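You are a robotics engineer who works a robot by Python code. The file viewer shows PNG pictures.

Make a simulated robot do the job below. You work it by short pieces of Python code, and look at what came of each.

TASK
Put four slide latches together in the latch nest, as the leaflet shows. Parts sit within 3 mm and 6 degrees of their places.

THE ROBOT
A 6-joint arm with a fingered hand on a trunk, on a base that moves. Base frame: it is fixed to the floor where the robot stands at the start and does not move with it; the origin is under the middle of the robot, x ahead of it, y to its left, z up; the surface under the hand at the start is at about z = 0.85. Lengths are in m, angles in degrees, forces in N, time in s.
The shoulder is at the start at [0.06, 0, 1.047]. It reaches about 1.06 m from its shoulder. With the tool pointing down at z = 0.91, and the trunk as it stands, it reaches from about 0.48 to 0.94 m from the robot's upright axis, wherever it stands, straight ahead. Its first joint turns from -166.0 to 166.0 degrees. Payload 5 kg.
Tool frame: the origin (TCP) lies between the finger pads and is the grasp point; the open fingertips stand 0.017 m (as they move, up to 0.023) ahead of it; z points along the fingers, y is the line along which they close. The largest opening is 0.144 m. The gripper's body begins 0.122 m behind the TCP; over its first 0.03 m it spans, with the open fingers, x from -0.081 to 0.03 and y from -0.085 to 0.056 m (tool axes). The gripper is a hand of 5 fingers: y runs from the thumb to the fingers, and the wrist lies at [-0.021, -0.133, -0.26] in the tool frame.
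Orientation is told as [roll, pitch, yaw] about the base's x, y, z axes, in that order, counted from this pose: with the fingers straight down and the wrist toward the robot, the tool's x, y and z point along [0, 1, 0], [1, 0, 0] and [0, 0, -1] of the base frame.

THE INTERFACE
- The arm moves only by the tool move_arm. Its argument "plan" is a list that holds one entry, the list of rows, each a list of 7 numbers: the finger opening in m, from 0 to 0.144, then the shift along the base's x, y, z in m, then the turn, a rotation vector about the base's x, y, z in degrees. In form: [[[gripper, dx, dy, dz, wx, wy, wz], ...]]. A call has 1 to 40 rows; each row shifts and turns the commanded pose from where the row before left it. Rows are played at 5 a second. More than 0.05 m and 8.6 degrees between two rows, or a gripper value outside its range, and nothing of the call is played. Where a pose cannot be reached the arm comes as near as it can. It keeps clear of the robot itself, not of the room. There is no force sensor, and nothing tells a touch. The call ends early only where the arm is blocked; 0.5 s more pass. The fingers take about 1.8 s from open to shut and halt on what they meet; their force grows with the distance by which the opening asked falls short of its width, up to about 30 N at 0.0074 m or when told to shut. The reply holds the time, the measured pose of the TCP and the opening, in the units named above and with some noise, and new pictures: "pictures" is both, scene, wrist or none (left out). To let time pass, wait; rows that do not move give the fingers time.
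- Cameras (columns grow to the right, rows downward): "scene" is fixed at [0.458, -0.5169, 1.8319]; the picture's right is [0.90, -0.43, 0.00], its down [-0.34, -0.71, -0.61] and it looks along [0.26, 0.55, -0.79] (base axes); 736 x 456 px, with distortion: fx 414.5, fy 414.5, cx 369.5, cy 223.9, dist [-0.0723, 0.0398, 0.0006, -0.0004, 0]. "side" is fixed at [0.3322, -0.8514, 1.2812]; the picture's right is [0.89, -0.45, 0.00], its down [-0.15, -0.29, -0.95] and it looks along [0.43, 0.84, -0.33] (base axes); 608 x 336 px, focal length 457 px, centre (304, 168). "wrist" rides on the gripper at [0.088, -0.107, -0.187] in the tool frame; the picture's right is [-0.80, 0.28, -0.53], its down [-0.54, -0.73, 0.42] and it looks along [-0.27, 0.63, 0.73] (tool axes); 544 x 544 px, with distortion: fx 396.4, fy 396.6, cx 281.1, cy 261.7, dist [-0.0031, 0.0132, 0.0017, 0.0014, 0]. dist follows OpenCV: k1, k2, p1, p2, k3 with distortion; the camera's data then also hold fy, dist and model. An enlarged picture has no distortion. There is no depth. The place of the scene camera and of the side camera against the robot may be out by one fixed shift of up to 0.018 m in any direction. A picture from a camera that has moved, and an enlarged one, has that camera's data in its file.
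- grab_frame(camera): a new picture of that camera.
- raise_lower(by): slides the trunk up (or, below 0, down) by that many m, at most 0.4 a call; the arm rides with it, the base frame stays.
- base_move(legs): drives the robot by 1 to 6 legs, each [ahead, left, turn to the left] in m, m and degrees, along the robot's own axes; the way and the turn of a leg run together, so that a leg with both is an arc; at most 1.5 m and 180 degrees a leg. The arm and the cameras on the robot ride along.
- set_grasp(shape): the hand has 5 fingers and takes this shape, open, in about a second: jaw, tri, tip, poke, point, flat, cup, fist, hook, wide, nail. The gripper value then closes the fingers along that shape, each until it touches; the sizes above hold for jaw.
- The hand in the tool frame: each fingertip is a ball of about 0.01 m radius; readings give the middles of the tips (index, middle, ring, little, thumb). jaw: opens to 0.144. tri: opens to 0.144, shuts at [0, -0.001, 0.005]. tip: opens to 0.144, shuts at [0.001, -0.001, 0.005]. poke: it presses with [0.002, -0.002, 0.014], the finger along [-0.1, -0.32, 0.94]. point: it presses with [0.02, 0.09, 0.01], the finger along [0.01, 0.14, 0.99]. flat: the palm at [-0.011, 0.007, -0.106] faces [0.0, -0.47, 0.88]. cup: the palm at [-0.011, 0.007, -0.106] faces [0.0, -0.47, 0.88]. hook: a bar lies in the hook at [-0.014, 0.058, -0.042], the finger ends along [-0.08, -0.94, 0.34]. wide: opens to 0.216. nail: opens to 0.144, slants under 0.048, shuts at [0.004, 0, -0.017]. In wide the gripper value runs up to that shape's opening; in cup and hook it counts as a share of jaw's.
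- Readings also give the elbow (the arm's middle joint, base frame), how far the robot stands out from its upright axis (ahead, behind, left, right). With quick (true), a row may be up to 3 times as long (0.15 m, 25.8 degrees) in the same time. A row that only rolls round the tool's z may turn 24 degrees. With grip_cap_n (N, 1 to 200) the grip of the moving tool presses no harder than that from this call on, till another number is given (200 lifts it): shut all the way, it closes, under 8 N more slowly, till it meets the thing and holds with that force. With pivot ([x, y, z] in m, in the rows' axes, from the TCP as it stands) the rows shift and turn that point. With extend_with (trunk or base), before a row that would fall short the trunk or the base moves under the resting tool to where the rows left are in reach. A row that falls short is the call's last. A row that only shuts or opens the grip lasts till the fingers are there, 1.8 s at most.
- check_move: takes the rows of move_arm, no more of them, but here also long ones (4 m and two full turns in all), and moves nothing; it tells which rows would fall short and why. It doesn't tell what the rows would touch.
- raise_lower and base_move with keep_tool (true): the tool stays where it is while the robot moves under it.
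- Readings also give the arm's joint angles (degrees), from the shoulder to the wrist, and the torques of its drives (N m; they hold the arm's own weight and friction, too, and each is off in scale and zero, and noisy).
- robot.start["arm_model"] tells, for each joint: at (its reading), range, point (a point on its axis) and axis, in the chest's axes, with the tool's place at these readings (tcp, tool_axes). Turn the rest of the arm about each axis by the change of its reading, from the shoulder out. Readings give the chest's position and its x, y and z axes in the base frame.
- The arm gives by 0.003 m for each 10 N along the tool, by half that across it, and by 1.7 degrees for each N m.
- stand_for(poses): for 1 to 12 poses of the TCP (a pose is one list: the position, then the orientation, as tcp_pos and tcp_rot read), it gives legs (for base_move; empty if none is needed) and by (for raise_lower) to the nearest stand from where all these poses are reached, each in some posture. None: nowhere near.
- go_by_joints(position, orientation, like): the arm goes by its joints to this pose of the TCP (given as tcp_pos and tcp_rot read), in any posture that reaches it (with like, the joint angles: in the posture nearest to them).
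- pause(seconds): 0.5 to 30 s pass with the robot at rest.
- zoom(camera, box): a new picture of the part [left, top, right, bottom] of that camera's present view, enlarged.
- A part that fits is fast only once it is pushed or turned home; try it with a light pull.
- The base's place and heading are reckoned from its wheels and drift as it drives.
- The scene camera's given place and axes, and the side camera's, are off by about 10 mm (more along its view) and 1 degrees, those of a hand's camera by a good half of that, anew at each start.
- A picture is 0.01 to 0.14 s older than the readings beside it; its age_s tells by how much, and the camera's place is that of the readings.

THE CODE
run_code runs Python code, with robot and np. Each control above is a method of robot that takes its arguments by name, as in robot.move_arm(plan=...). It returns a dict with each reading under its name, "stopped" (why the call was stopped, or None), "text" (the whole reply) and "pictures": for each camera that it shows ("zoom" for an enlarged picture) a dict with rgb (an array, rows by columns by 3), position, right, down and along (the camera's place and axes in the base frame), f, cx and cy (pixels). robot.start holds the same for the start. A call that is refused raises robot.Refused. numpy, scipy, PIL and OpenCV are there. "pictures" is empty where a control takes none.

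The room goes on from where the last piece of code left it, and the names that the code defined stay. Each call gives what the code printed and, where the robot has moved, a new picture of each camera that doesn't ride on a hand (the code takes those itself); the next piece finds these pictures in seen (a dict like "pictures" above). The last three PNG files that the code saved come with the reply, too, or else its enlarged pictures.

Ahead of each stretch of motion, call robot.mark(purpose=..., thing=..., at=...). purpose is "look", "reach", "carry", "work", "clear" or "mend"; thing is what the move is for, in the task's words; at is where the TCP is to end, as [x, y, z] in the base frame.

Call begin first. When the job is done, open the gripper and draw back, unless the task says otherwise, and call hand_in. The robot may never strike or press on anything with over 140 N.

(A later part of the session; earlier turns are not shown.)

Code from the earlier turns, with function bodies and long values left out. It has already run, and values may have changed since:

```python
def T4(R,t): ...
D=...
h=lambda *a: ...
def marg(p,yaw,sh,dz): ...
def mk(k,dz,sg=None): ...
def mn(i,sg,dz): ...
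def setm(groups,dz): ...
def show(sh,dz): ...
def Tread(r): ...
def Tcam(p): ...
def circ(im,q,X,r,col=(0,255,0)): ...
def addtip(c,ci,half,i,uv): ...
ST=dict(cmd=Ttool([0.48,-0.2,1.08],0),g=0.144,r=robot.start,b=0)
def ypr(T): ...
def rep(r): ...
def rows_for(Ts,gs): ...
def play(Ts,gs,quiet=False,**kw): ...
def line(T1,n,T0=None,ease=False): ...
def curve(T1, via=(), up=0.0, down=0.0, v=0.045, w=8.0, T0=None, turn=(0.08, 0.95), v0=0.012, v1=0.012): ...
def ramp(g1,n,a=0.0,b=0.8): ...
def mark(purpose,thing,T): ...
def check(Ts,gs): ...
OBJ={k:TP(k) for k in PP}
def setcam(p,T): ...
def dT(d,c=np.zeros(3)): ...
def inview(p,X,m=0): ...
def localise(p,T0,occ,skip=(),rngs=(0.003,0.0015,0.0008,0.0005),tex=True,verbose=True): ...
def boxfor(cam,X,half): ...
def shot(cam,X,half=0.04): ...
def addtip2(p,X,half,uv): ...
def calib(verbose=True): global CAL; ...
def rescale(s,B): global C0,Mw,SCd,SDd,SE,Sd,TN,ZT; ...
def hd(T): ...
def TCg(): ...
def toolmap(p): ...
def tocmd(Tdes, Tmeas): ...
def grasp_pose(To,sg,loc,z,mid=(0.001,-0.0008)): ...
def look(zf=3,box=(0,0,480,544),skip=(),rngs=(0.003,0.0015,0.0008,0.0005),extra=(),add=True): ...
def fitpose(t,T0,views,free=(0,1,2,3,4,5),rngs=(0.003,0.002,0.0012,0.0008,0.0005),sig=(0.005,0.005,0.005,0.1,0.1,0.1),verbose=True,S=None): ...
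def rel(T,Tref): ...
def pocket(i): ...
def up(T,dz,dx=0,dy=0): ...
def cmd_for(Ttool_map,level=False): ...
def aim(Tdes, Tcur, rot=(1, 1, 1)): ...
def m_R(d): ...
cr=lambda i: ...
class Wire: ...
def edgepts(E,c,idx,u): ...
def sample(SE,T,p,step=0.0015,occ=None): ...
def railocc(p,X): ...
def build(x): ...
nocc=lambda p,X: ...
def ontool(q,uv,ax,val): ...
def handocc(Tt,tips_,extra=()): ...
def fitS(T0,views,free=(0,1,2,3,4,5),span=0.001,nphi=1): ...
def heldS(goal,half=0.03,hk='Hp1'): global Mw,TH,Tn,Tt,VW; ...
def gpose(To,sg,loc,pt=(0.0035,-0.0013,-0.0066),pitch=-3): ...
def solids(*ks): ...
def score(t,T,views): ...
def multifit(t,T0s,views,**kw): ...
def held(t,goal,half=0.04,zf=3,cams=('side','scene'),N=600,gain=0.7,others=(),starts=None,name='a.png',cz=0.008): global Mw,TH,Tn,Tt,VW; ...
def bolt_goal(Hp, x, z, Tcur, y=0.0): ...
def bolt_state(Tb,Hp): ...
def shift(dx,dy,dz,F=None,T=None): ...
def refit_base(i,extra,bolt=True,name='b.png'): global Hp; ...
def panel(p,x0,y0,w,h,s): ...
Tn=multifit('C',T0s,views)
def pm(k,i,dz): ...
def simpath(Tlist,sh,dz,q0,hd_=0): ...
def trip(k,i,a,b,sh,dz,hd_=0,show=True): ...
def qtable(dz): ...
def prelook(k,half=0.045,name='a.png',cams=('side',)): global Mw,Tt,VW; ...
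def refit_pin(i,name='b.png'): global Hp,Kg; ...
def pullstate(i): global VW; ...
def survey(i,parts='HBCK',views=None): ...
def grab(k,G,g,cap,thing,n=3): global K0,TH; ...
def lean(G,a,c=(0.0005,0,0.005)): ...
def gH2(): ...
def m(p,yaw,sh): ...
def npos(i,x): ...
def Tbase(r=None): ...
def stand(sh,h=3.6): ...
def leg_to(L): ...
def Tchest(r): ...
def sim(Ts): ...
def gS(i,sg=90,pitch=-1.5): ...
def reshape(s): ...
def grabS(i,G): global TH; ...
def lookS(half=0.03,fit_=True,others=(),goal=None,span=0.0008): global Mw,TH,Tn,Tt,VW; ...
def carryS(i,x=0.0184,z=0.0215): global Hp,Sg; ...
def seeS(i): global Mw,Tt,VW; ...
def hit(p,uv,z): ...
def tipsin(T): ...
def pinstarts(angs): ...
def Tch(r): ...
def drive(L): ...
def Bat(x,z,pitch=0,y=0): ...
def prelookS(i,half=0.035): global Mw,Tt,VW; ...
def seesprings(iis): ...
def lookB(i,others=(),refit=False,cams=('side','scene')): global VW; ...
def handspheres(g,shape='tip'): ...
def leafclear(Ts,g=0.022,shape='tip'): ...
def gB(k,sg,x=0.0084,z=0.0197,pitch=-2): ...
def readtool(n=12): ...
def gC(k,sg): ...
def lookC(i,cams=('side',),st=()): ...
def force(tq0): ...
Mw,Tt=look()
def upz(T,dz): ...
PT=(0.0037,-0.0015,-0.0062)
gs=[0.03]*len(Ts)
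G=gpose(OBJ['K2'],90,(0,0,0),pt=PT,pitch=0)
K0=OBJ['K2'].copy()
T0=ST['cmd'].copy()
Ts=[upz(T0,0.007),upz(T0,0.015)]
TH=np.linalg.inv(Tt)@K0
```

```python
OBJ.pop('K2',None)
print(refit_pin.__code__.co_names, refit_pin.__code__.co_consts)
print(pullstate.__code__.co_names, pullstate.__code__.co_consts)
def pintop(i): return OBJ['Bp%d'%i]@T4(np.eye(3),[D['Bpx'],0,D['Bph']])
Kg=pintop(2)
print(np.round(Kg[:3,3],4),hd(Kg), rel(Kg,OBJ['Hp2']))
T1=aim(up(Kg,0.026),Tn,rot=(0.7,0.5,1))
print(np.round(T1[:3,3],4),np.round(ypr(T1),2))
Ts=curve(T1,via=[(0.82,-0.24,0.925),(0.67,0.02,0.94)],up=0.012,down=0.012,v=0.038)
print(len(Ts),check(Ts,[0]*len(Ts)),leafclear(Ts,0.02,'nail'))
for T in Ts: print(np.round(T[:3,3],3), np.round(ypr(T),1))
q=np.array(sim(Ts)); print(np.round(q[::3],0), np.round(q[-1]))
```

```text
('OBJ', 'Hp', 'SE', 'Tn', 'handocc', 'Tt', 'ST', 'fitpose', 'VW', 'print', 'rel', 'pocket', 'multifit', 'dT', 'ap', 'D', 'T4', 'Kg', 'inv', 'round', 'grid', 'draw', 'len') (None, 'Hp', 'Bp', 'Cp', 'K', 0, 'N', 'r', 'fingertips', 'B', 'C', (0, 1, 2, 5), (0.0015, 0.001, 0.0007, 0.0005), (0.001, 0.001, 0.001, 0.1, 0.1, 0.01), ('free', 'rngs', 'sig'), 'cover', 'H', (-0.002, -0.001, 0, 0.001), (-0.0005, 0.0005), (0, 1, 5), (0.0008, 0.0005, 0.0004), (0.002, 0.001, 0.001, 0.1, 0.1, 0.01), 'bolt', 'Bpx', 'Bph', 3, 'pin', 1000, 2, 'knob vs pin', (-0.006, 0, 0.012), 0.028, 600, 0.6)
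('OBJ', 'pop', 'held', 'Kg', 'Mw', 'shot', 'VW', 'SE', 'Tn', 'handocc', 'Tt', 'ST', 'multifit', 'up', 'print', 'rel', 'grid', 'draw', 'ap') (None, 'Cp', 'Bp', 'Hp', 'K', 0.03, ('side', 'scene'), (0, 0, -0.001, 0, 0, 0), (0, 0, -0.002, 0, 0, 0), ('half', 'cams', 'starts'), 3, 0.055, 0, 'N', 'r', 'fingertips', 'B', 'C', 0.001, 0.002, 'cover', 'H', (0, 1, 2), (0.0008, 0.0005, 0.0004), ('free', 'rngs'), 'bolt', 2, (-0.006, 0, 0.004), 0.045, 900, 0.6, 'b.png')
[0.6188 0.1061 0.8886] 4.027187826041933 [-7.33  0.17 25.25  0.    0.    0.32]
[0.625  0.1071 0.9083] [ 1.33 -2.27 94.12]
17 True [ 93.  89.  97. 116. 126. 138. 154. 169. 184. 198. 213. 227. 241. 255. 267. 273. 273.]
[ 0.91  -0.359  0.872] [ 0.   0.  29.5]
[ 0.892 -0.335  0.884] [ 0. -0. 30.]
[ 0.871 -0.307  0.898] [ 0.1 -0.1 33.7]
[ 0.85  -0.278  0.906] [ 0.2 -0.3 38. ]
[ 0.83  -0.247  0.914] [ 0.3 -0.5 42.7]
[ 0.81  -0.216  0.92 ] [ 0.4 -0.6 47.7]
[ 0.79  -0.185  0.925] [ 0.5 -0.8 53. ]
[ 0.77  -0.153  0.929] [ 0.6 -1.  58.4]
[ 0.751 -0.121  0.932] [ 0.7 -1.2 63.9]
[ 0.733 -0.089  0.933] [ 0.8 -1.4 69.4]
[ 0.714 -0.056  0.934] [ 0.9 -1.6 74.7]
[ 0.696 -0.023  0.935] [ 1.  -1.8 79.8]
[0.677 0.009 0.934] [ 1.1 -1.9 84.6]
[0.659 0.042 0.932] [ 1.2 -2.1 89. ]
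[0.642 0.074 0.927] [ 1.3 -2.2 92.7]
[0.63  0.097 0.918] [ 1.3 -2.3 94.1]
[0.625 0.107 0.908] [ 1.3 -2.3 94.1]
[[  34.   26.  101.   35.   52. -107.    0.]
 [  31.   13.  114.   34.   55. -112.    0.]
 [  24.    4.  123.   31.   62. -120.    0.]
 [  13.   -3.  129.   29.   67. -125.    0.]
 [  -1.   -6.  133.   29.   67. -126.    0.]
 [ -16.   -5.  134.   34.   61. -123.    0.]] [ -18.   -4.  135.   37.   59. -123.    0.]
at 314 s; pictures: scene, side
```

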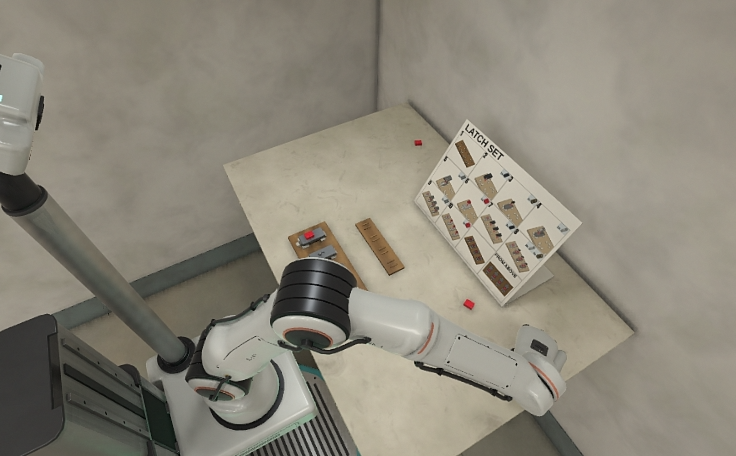

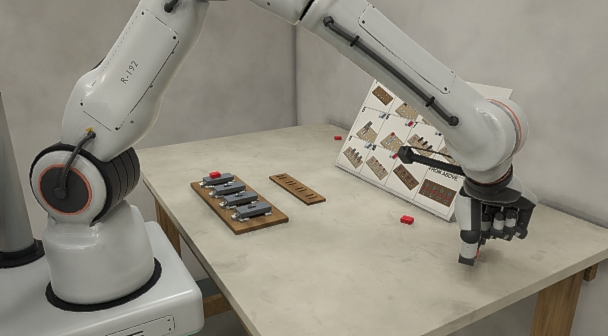

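```python
mark('carry','knob',T1)
play(Ts,[0]*len(Ts))
held('K',Kg,half=0.035,cams=('side',))
print(np.round(TH[:3,3]*1000,1))
VW=[Mw,shot('side',OBJ['Hp2'][:3,3]+[0,0,0.012],0.05)]
refit_pin(2)
```

```text
t 318.6 stopped None tcp [0.6252, 0.1064, 0.907] [1.2, -2.5, 93.8] open 0.0126 cmd [0.625  0.1071 0.9083] [ 1.33 -2.27 94.12]
  tips [0.004, 0.0154, -0.0147] [0.0036, -0.0193, -0.0181] q [-17.5, -4.2, 0.0, 135.4, 36.9, 58.7, -123.5] chest [0.2775, -0.1663, 1.0476]
loc ['N', 'R', 'Cp1', 'Bp1', 'Hp1', 'Kp1', 'Hp2', 'Bp2', 'Bp3', 'Cp2', 'Cp3'] tex 56 mad 0.82 inl 0.86 d mm [ 1.07  0.35 -0.84] deg [-0.03 -0.02 -0.07] sd [0.02 0.02 0.04] [0.014 0.019 0.009]
tool in map [0.6227 0.1087 0.9075] [ 1.23 -2.37 93.82] minus cmd [-2.27  1.55 -0.82]
scores [np.float64(0.64)]
moved in hand [-0.88  0.33  0.15  4.99  0.47 -2.38]
vs goal [-0.87  0.59 26.28  4.45 -0.25 -2.08]
[ 5.1 -1.4 -7.4]
fit C 391 0.61 0.97 sd [0.04 0.04 0.04 0.04]
cover [ 0.42 -0.32  8.41  0.    0.    0.11]
scores [np.float64(0.58), np.float64(0.58), np.float64(0.58), np.float64(0.58), np.float64(0.57), np.float64(0.57), np.float64(0.32), np.float64(0.25)]
bolt [-15.48  -0.17   2.86   0.     0.     0.25]
pin [-6.95 -0.14 25.35] knob vs pin [-0.72  0.74 26.28  4.45 -0.25 -2.  ]
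at 319 s; pictures: scene, side, a.png, b.png
```

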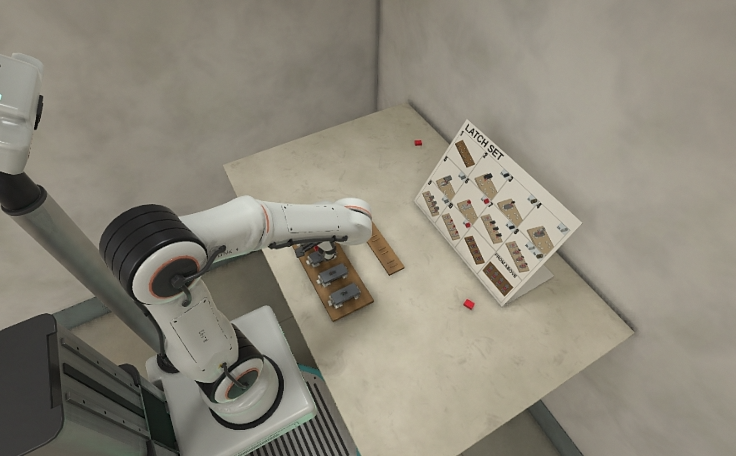

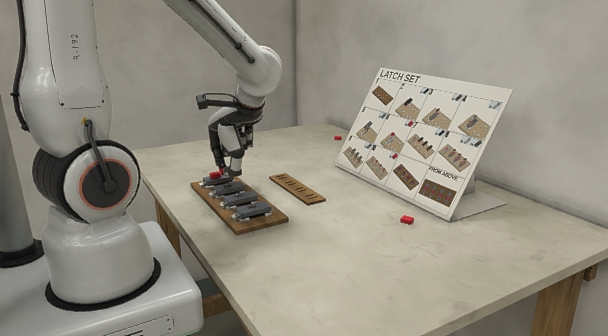

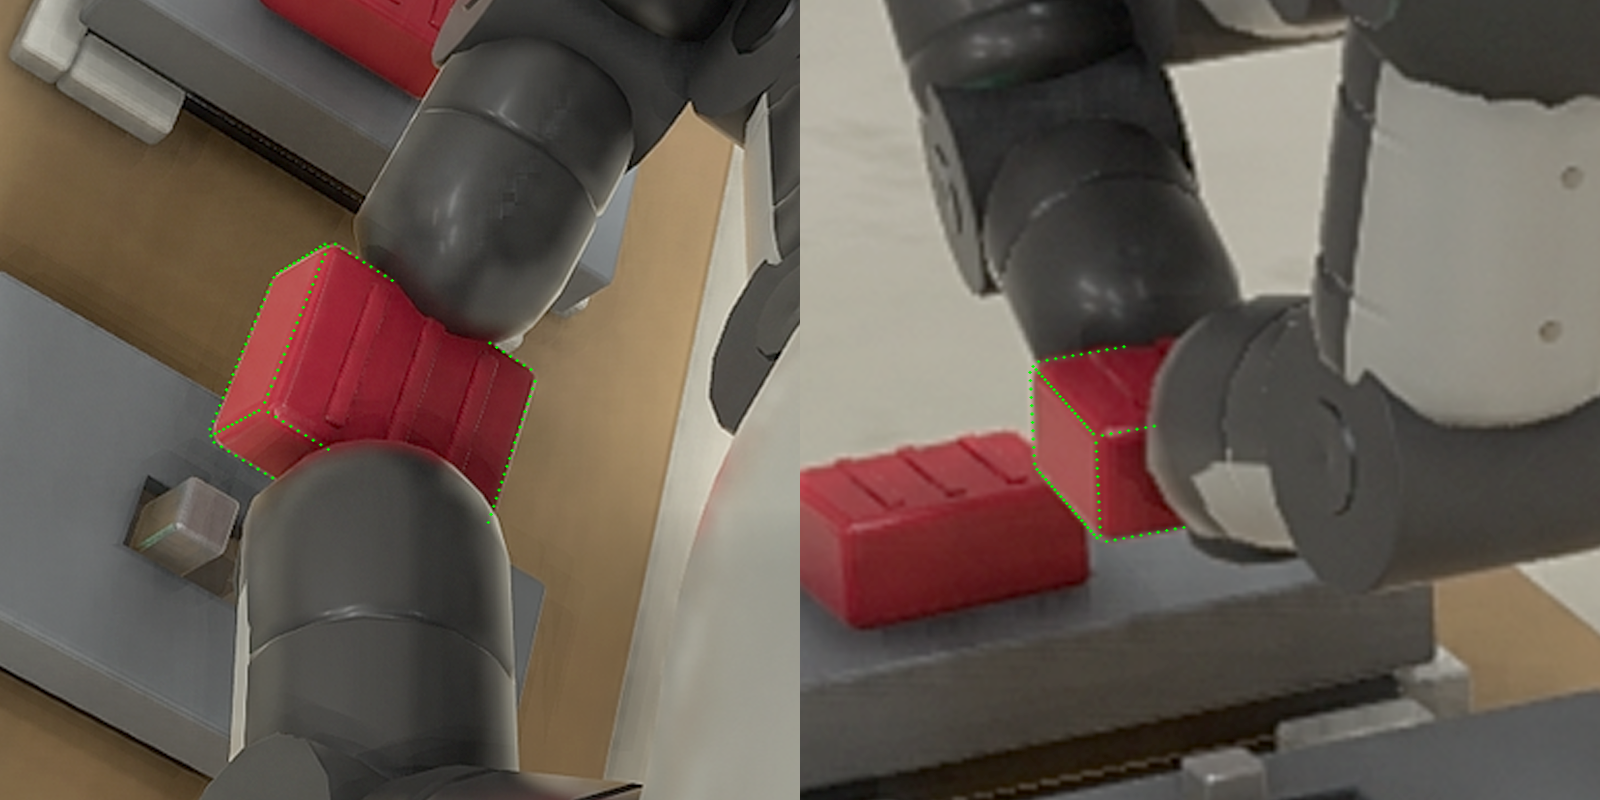

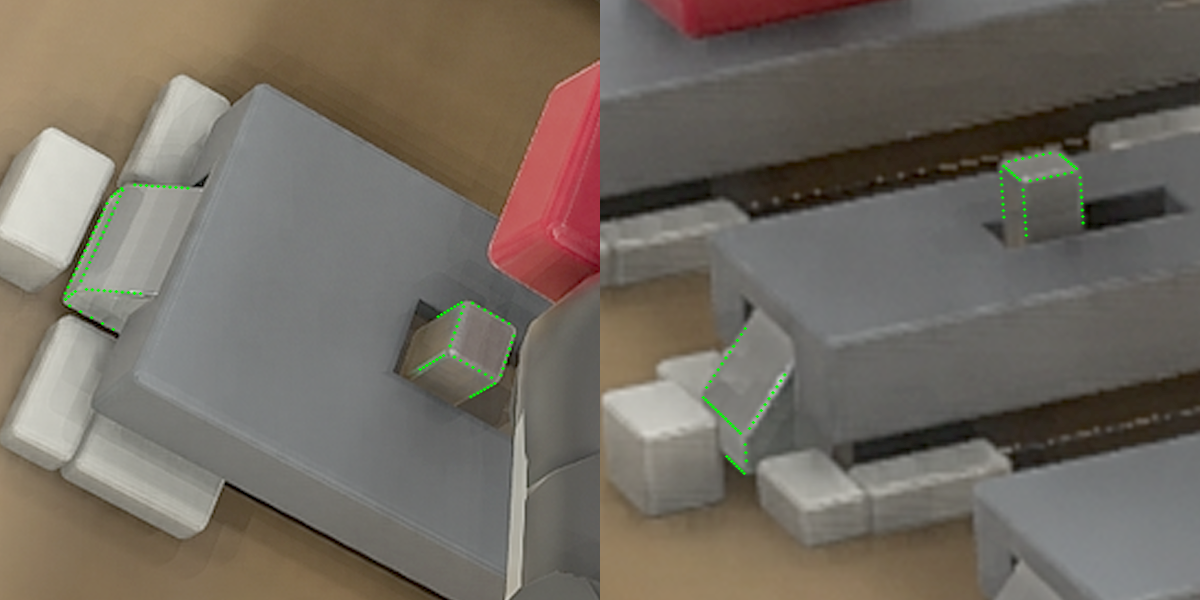

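```python
TH_a=TH.copy()
held('K',Kg,half=0.025,zf=4,cams=('side','scene'),N=600,starts=[(0,0,0,0,0,0),(0,0,0,-0.07,0,0),(0,0,0,-0.04,0,0.03),(0.0005,-0.0003,0,-0.08,0,0.035)])
print(np.round(TH[:3,3]*1000,1)); print(np.round(TH[:3,:3],3))
```

```text
loc ['N', 'R', 'Cp1', 'Bp1', 'Hp1', 'Kp1', 'Hp2', 'Bp2', 'Bp3', 'Cp2', 'Cp3'] tex 55 mad 0.78 inl 0.85 d mm [ 1.06  0.34 -0.92] deg [-0.   -0.02 -0.07] sd [0.02 0.02 0.04] [0.012 0.018 0.009]
tool in map [0.6227 0.1087 0.9074] [ 1.23 -2.39 93.83] minus cmd [-2.28  1.55 -0.93]
scores [np.float64(0.6), np.float64(0.6), np.float64(0.6), np.float64(0.6), np.float64(0.6)]
moved in hand [ 0.01  0.01  0.01 -0.4   0.24  0.  ]
vs goal [-0.71  0.75 26.17  4.08 -0.01 -1.98]
[ 5.1 -1.4 -7.4]
[[-0.999 -0.032  0.024]
 [-0.032  0.999 -0.029]
 [-0.023 -0.03  -0.999]]
at 319 s; pictures: a.png
```

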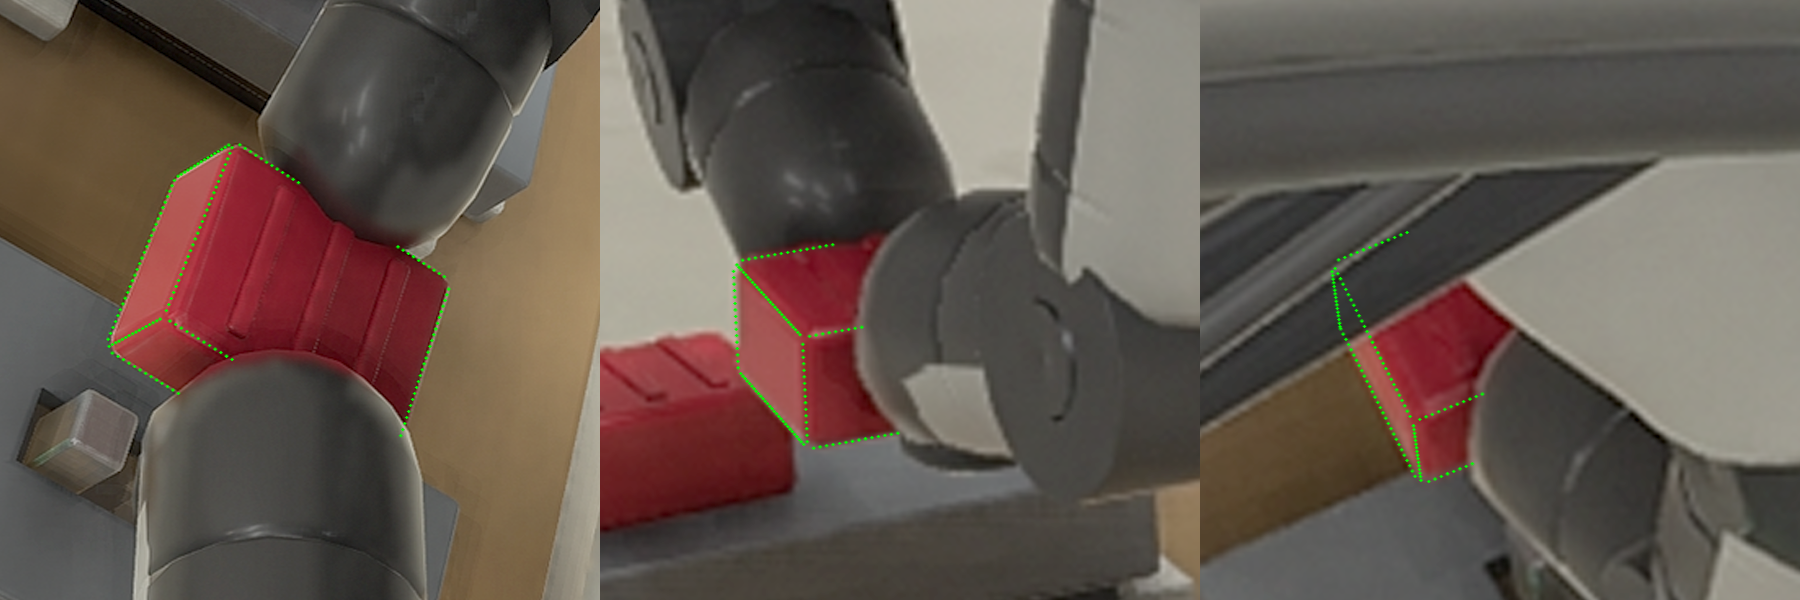

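```python
T1=aim(up(Kg,0.0025),Tn,rot=(0.85,1,0.9))
print(np.round((T1[:3,3]-ST['cmd'][:3,3])*1000,2),np.round(ypr(T1),2))
mark('carry','knob',T1)
Ts=line(T1,3,ease=True); play(Ts,[0]*3)
held('K',Kg,half=0.025,zf=4,cams=('side','scene'),N=600)
print(np.round(TH[:3,3]*1000,1)); tq0=np.array(ST['r']['joint torques'])
```

```text
[  0.73  -1.   -23.77] [ 1.48  1.19 95.9 ]
t 319.7 stopped None tcp [0.6254, 0.1054, 0.8842] [1.5, 1.0, 95.6] open 0.0126 cmd [0.6257 0.1061 0.8846] [ 1.48  1.19 95.9 ]
  tips [0.004, 0.0154, -0.0147] [0.0036, -0.0193, -0.0181] q [-19.5, -0.9, 0.0, 134.6, 35.3, 55.7, -122.0] chest [0.2775, -0.1663, 1.0476]
loc ['N', 'Cp1', 'Bp1', 'Hp1', 'Kp1', 'Hp2', 'Bp2', 'Bp3', 'Cp2', 'Cp3'] tex 17 mad 0.80 inl 0.83 d mm [0.88 0.79 0.52] deg [ 0.03  0.04 -0.1 ] sd [0.02 0.02 0.04] [0.027 0.038 0.013]
tool in map [0.6226 0.1071 0.8836] [ 1.53  0.94 95.62] minus cmd [-3.07  1.02 -0.98]
scores [np.float64(0.65)]
moved in hand [-0.04 -0.07  0.21  0.93  0.05 -0.02]
vs goal [-0.84 -0.57  2.68  1.66  0.23 -0.21]
[ 5.1 -1.4 -7.6]
at 320 s; pictures: scene, side, a.png
```

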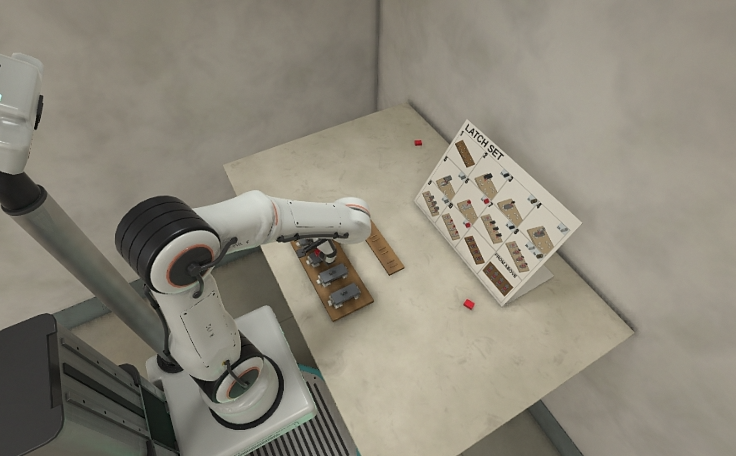

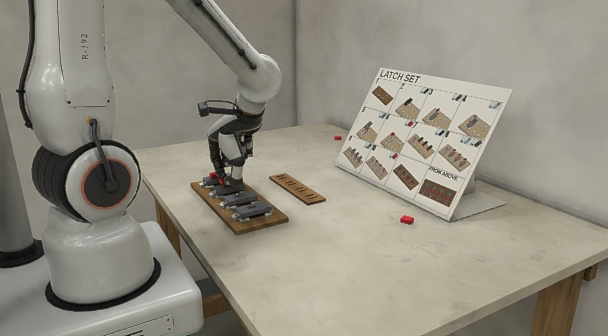

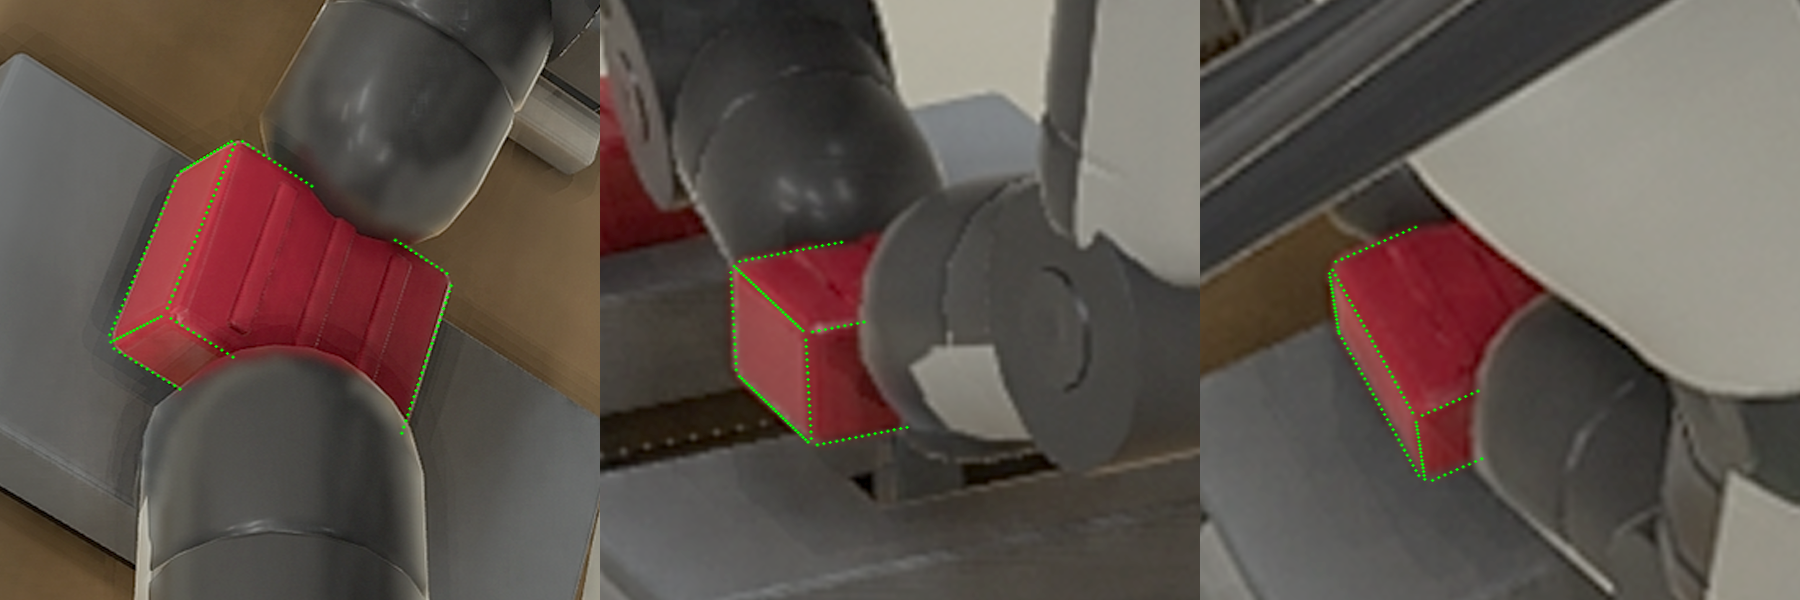

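```python
T1=aim(Kg@T4(np.eye(3),[-0.00015,-0.0001,0.0007]),Tn,rot=(0.6,0.5,0.5))
print(np.round((T1[:3,3]-ST['cmd'][:3,3])*1000,2),np.round(ypr(T1),2))
mark('carry','knob',T1)
play([T1],[0])
held('K',Kg,half=0.025,zf=4,cams=('side','scene'),N=600)
force(tq0)
```

```text
[ 0.68  0.39 -1.99] [ 1.4   2.19 96.01]
t 320.3 stopped None tcp [0.6264, 0.1044, 0.8812] [1.4, 2.3, 95.6] open 0.0131 cmd [0.6264 0.1065 0.8826] [ 1.4   2.19 96.01]
  tips [0.004, 0.0154, -0.0147] [0.0036, -0.0193, -0.0181] q [-20.4, -0.5, 0.0, 134.1, 34.1, 54.6, -120.0] chest [0.2775, -0.1662, 1.0476]
loc ['N', 'R', 'Cp1', 'Bp1', 'Hp1', 'Kp1', 'Hp2', 'Bp2', 'Bp3', 'Cp2', 'Cp3'] tex 15 mad 0.79 inl 0.85 d mm [ 1.    0.9  -0.16] deg [ 0.05  0.1  -0.05] sd [0.02 0.02 0.04] [0.026 0.025 0.013]
tool in map [0.6241 0.1076 0.8809] [ 1.35  2.17 95.67] minus cmd [-2.24  1.09 -1.7 ]
scores [np.float64(0.65)]
moved in hand [ 0.17 -0.16  0.26 -0.96 -0.25  0.75]
vs goal [ 0.84 -0.22  0.23 -0.52 -0.24  0.6 ]
dtq [ 0.27 -1.5   0.46 -0.16 -0.06  0.04] force on hand [ 1.9  3.5 -4.5] z only -1.4
at 320 s; pictures: scene, side, a.png
```

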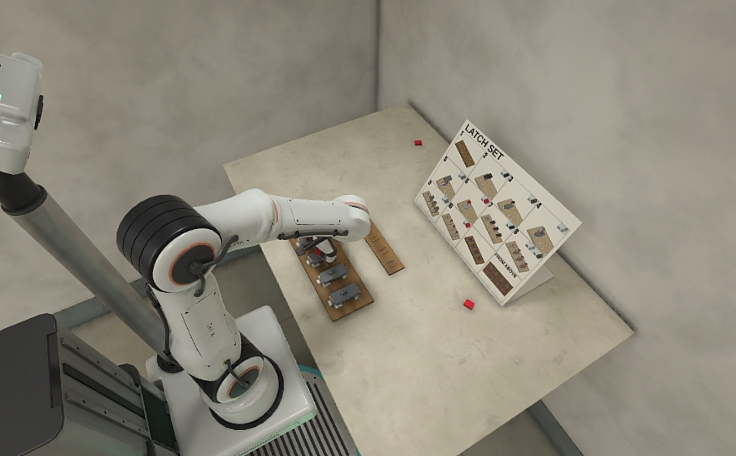

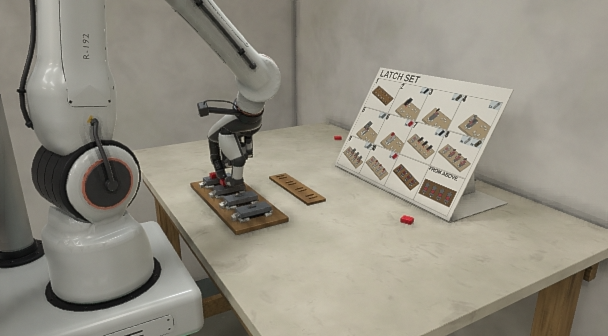

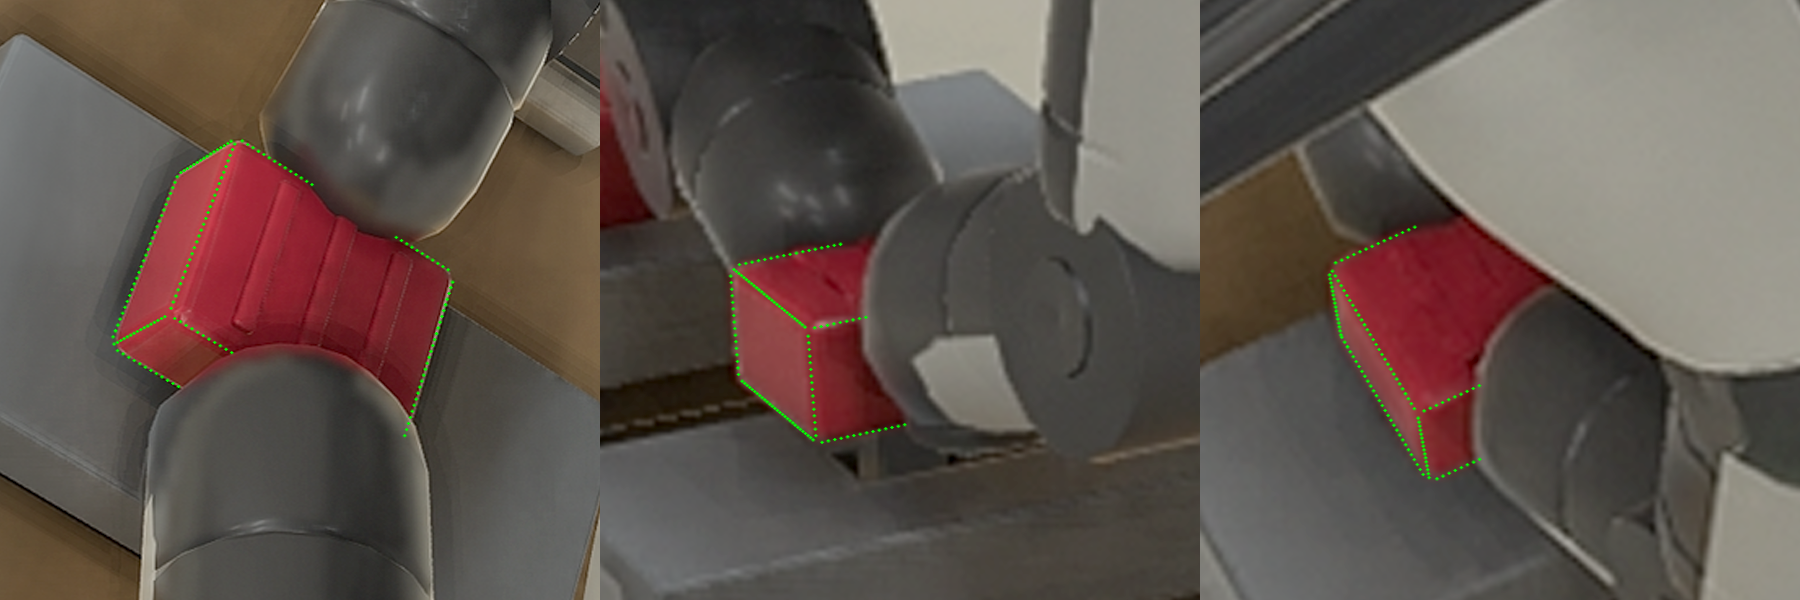

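```python
T1=ST['cmd'].copy(); T1[:3,3]+=np.array([-0.00055,0.0001,0.0])
T2=upz(T1,-0.002)
mark('work','knob',T2)
play([T1,T2],[0,0])
held('K',Kg,half=0.025,zf=4,cams=('side','scene'),N=600)
force(tq0)
```

```text
t 321.1 stopped None tcp [0.6258, 0.1052, 0.8795] [1.3, 2.2, 95.6] open 0.0131 cmd [0.6258 0.1066 0.8806] [ 1.4   2.19 96.01]
  tips [0.004, 0.0154, -0.0147] [0.0036, -0.0193, -0.0181] q [-20.5, -0.6, 0.0, 134.4, 34.5, 54.3, -120.2] chest [0.2775, -0.1663, 1.0476]
loc ['N', 'Cp1', 'Bp1', 'Hp1', 'Kp1', 'Hp2', 'Bp2', 'Bp3', 'Cp2', 'Cp3'] tex 22 mad 0.78 inl 0.85 d mm [ 0.09 -0.18  1.32] deg [ 0.01 -0.09 -0.13] sd [0.02 0.02 0.04] [0.027 0.037 0.012]
tool in map [0.6233 0.1076 0.8798] [ 1.29  2.15 95.61] minus cmd [-2.54  1.   -0.74]
scores [np.float64(0.64)]
moved in hand [ 0.08 -0.04  0.1  -0.33 -0.16  0.15]
vs goal [ 0.06 -0.18 -0.72 -0.83 -0.46  0.69]
dtq [-0.03 -1.12  0.75 -0.06 -0.04 -0.02] force on hand [ 2.1  2.6 -3.3] z only -0.6
at 321 s; pictures: scene, side, a.png
```

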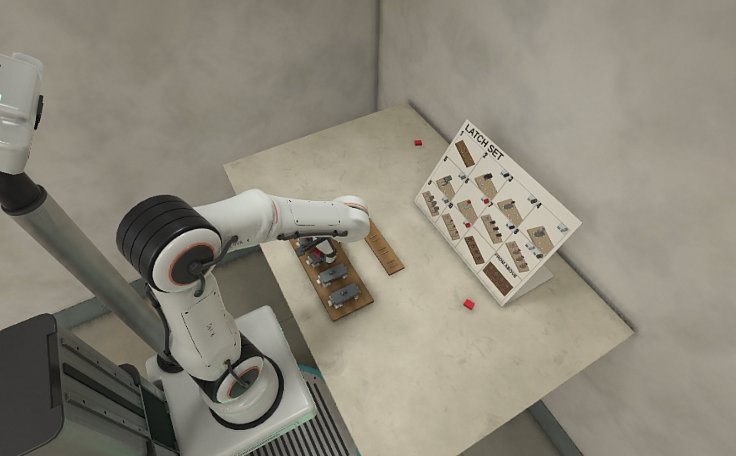

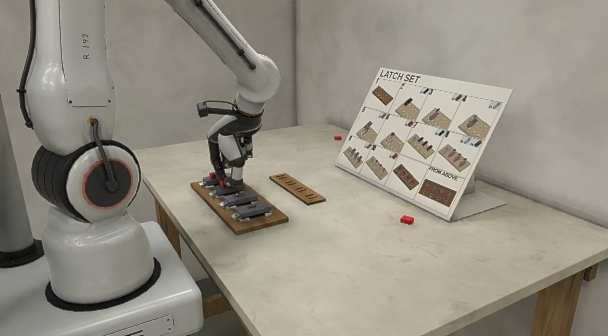

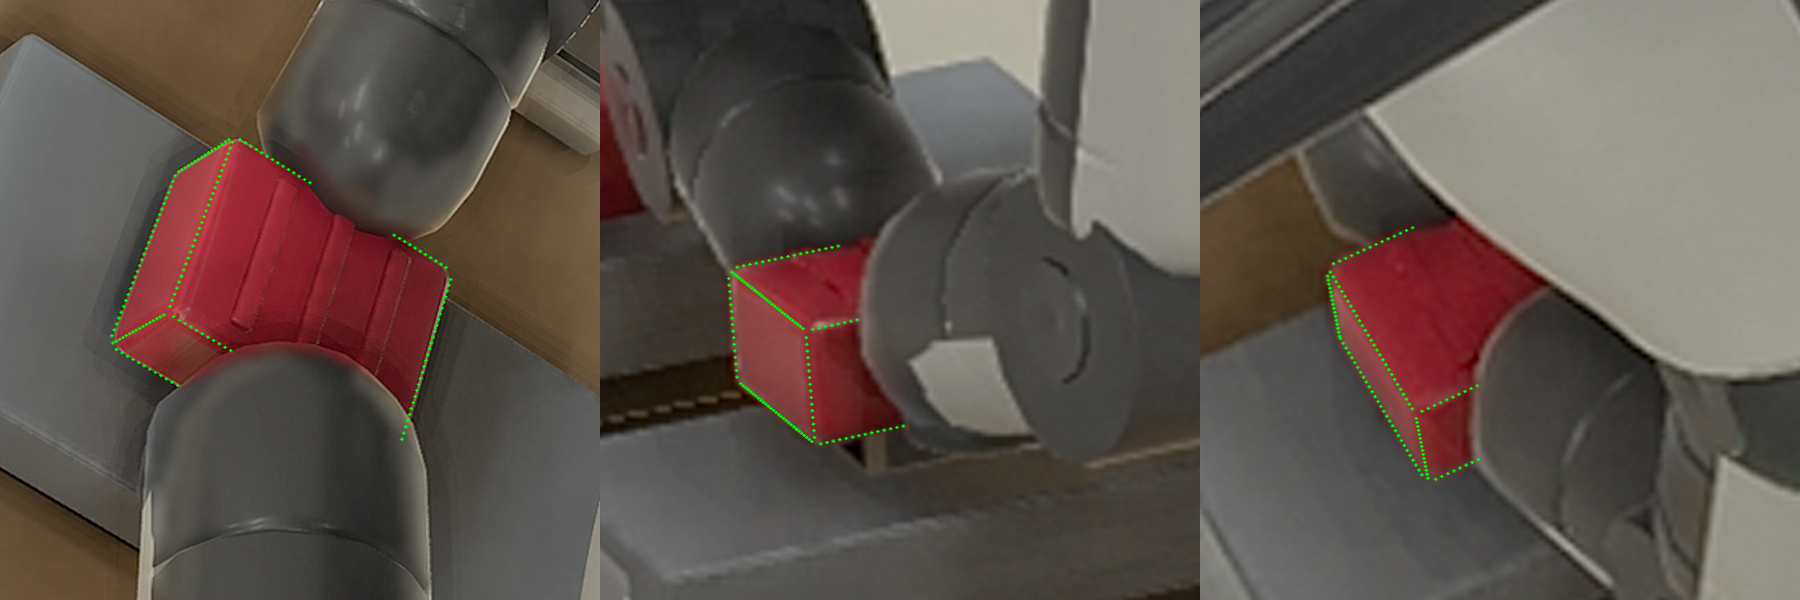

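```python
tq0=np.array(ST['r']['joint torques'])
T0=ST['cmd'].copy()
Ts=[upz(T0,-d) for d in (0.002,0.004)]
mark('work','knob',upz(T0,-0.0063))
play(Ts,[0,0])
held('K',Kg,half=0.025,zf=4,cams=('side','scene'),N=600)
force(tq0)
```

```text
t 321.9 stopped None tcp [0.6269, 0.1045, 0.8758] [1.3, 2.2, 95.6] open 0.0131 cmd [0.6258 0.1066 0.8766] [ 1.4   2.19 96.01]
  tips [0.004, 0.0154, -0.0147] [0.0036, -0.0193, -0.0181] q [-20.4, -0.2, 0.0, 134.6, 35.0, 53.9, -120.7] chest [0.2775, -0.1663, 1.0476]
loc ['N', 'Cp1', 'Bp1', 'Hp1', 'Kp1', 'Hp2', 'Bp2', 'Bp3', 'Cp2', 'Cp3'] tex 18 mad 0.90 inl 0.80 d mm [-0.29  0.11  0.04] deg [ 0.02  0.03 -0.12] sd [0.02 0.02 0.04] [0.028 0.042 0.014]
tool in map [0.6233 0.1071 0.8762] [ 1.27  2.18 95.6 ] minus cmd [-2.53  0.55 -0.39]
scores [np.float64(0.61)]
moved in hand [ 0.02  0.06 -0.09  0.3  -0.12  0.15]
vs goal [ 0.07 -0.56 -4.46 -0.56 -0.6   0.83]
dtq [ 0.16 -0.22 -0.07  0.01 -0.01  0.02] force on hand [ 0.   0.5 -0.7] z only -0.4
at 322 s; pictures: scene, side, a.png
```

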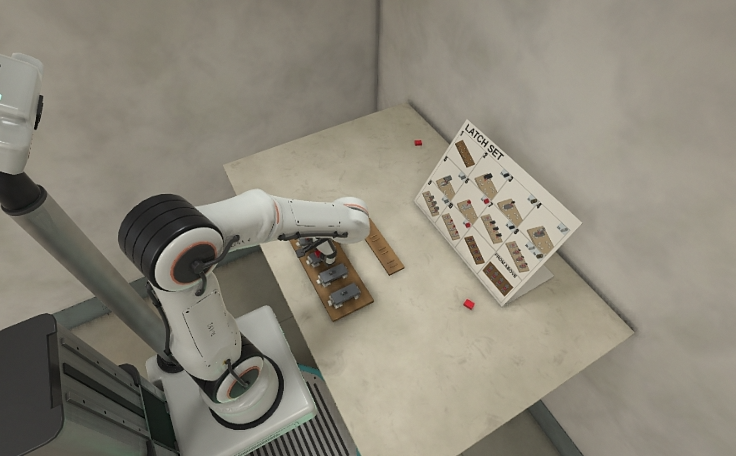

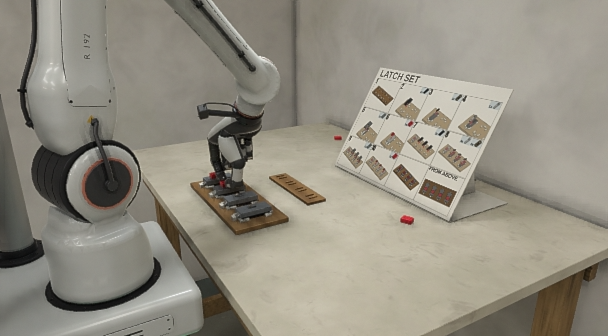

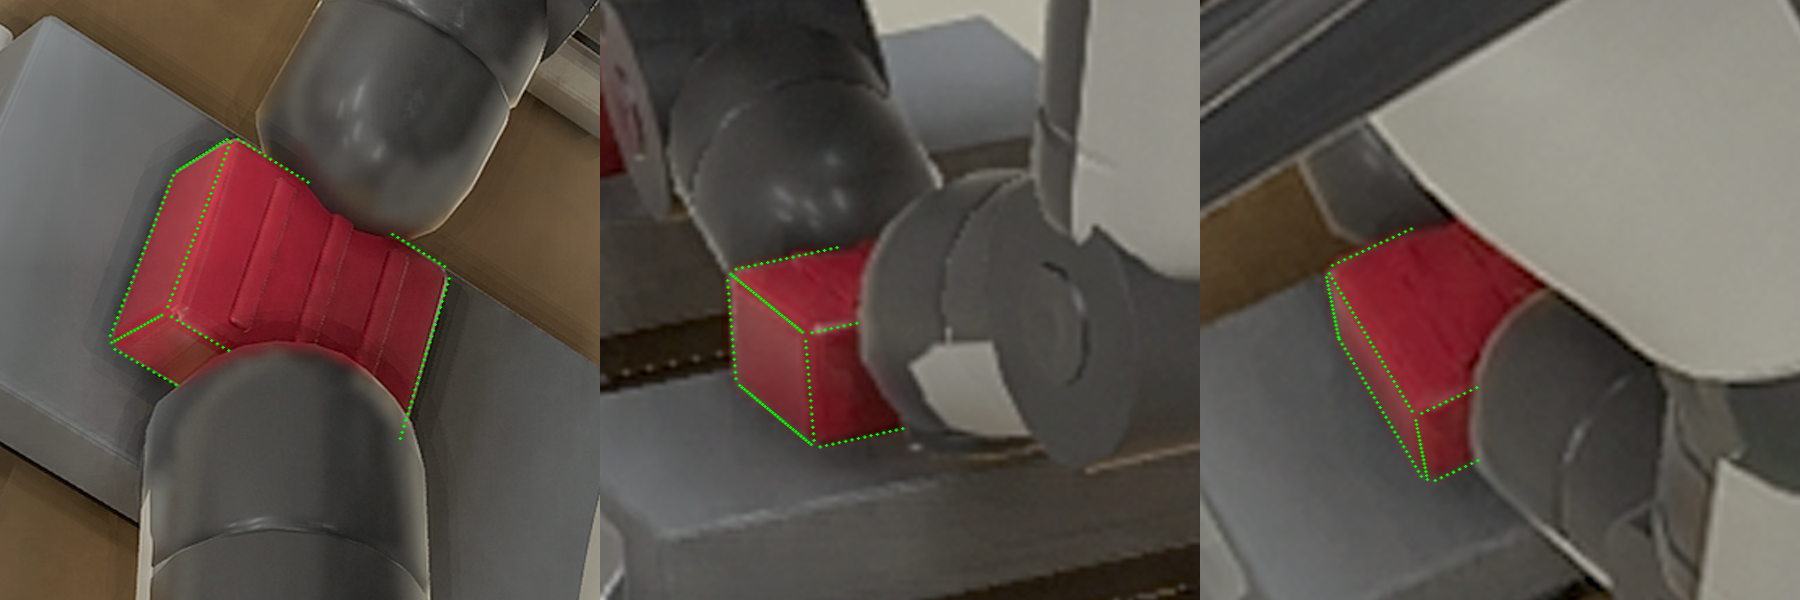

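```python
Ts=[upz(T0,-d) for d in (0.0055,0.0068)]
play(Ts,[0,0])
held('K',Kg,half=0.025,zf=4,cams=('side','scene'),N=600)
force(tq0); print(np.round(TH[:3,3]*1000,1))
```

```text
t 322.7 stopped None tcp [0.6268, 0.1048, 0.8751] [1.2, 2.2, 95.6] open 0.0133 cmd [0.6258 0.1066 0.8738] [ 1.4   2.19 96.01]
  tips [0.004, 0.0154, -0.0147] [0.0031, -0.0202, -0.0181] q [-20.4, 0.0, 0.0, 134.6, 35.4, 53.7, -121.0] chest [0.2774, -0.1663, 1.0476]
loc ['N', 'Cp1', 'Bp1', 'Kp1', 'Hp2', 'Bp2', 'Bp3', 'Cp2', 'Cp3'] tex 22 mad 0.95 inl 0.81 d mm [ 1.22 -0.42 -0.24] deg [-0.02 -0.01 -0.19] sd [0.02 0.02 0.04] [0.031 0.042 0.013]
tool in map [0.6233 0.1074 0.875 ] [ 1.25  2.13 95.59] minus cmd [-2.54  0.84  1.21]
scores [np.float64(0.59)]
moved in hand [ 0.28 -0.03  0.69  1.02 -0.59  0.51]
vs goal [ 0.34 -0.3  -4.97  0.5  -1.2   1.33]
dtq [ 0.1   1.9   1.02 -0.36 -0.41 -0.09] force on hand [-1.  -0.8  5.4] z only 4.2
[ 4.6 -1.6 -8.5]
at 323 s; pictures: scene, side, a.png
```

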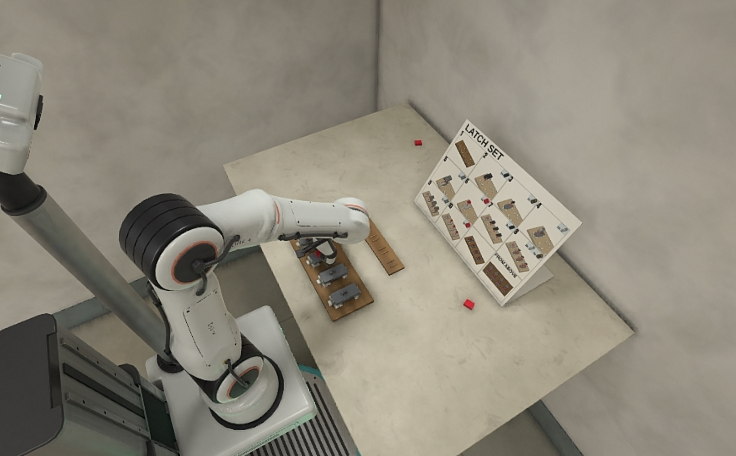

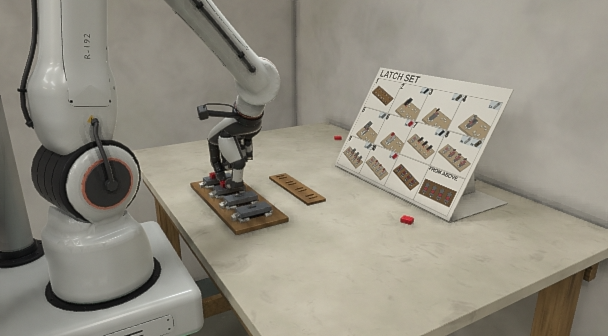

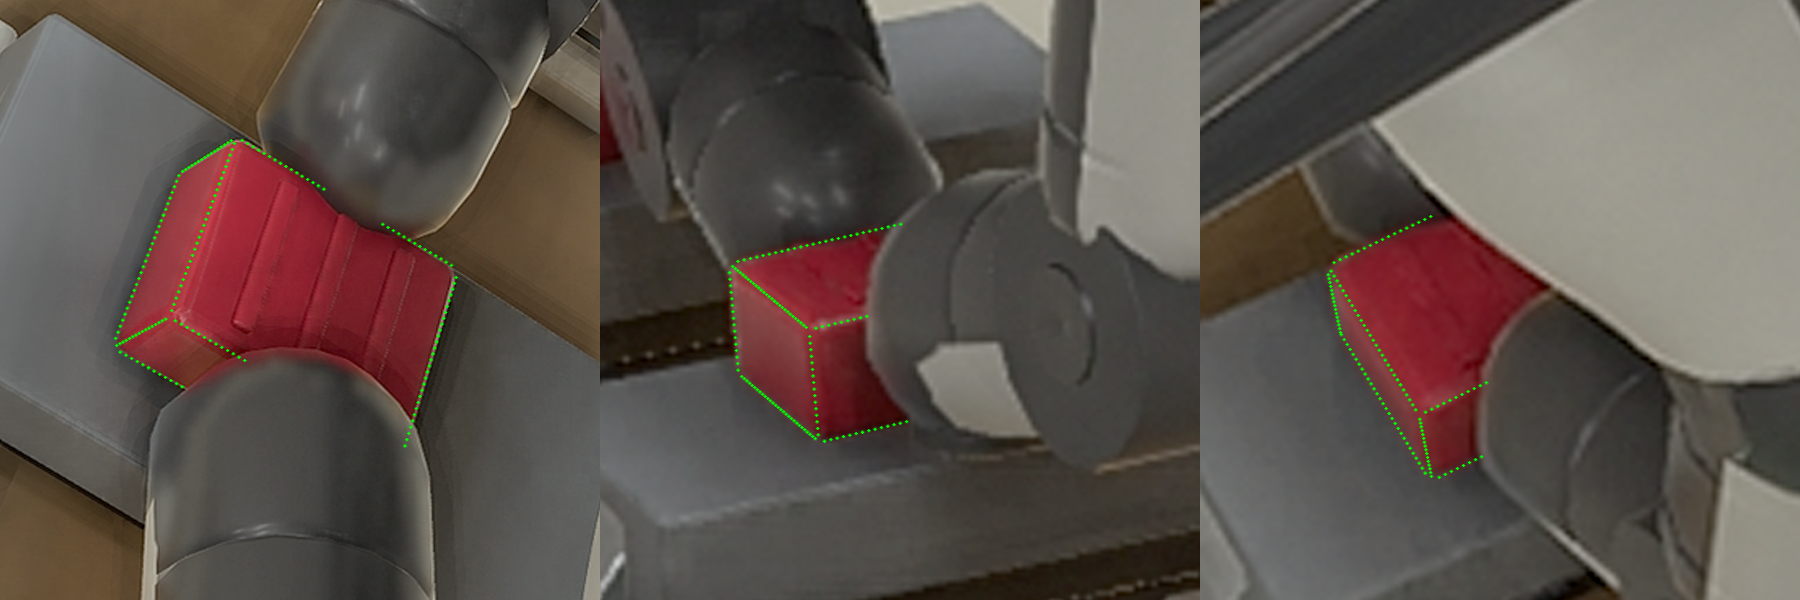

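```python
Ts=[upz(T0,-0.008),upz(T0,-0.008)]
play(Ts,[0,0]); force(tq0)
mark('work','knob',upz(T0,-0.0022))
play([upz(T0,-0.005),upz(T0,-0.0022)],[0,0])
force(tq0)
pullstate(2)
```

```text
t 323.3 stopped None tcp [0.6268, 0.1051, 0.8746] [1.2, 2.1, 95.6] open 0.0134 cmd [0.6258 0.1066 0.8726] [ 1.4   2.19 96.01]
  tips [0.0034, 0.0155, -0.0168] [0.0031, -0.0202, -0.0181] q [-20.4, 0.1, 0.0, 134.7, 35.5, 53.6, -121.1] chest [0.2773, -0.1664, 1.0476]
dtq [ 0.15  2.88  1.48 -0.62 -0.63 -0.14] force on hand [-1.6 -1.3  8.1] z only 6.3
t 324.0 stopped None tcp [0.6258, 0.1052, 0.878] [1.2, 2.2, 95.6] open 0.0125 cmd [0.6258 0.1066 0.8784] [ 1.4   2.19 96.01]
  tips [0.0047, 0.0146, -0.0162] [0.0031, -0.0202, -0.0181] q [-20.5, -0.4, 0.0, 134.6, 34.9, 54.0, -120.5] chest [0.2775, -0.1662, 1.0475]
dtq [ 0.23  0.29 -0.82 -0.13  0.09  0.05] force on hand [-1.3 -0.8  0.8] z only -0.6
loc ['N', 'Cp1', 'Bp1', 'Hp1', 'Kp1', 'Bp3', 'Cp3'] tex 23 mad 0.79 inl 0.84 d mm [-0.51  0.33  0.54] deg [ 0.06 -0.03 -0.1 ] sd [0.02 0.02 0.05] [0.031 0.043 0.013]
tool in map [0.6229 0.1074 0.8774] [ 1.22  2.15 95.59] minus cmd [-2.88  0.85 -1.  ]
scores [np.float64(0.6), np.float64(0.6), np.float64(0.6)]
moved in hand [ 0.53  0.07 -1.04  0.31 -1.27  0.95]
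vs goal [ 0.56 -0.17 -3.61  0.77 -2.52  2.27]
scores [np.float64(0.49), np.float64(0.49), np.float64(0.49)]
cover [ 0.01 -0.04  0.55  0.3  -0.35 -0.04]
scores [np.float64(0.53), np.float64(0.44), np.float64(0.39)]
bolt [ 0.62 -0.96  1.5   0.    0.   -0.  ]
at 324 s; pictures: scene, side, a.png, b.png
```

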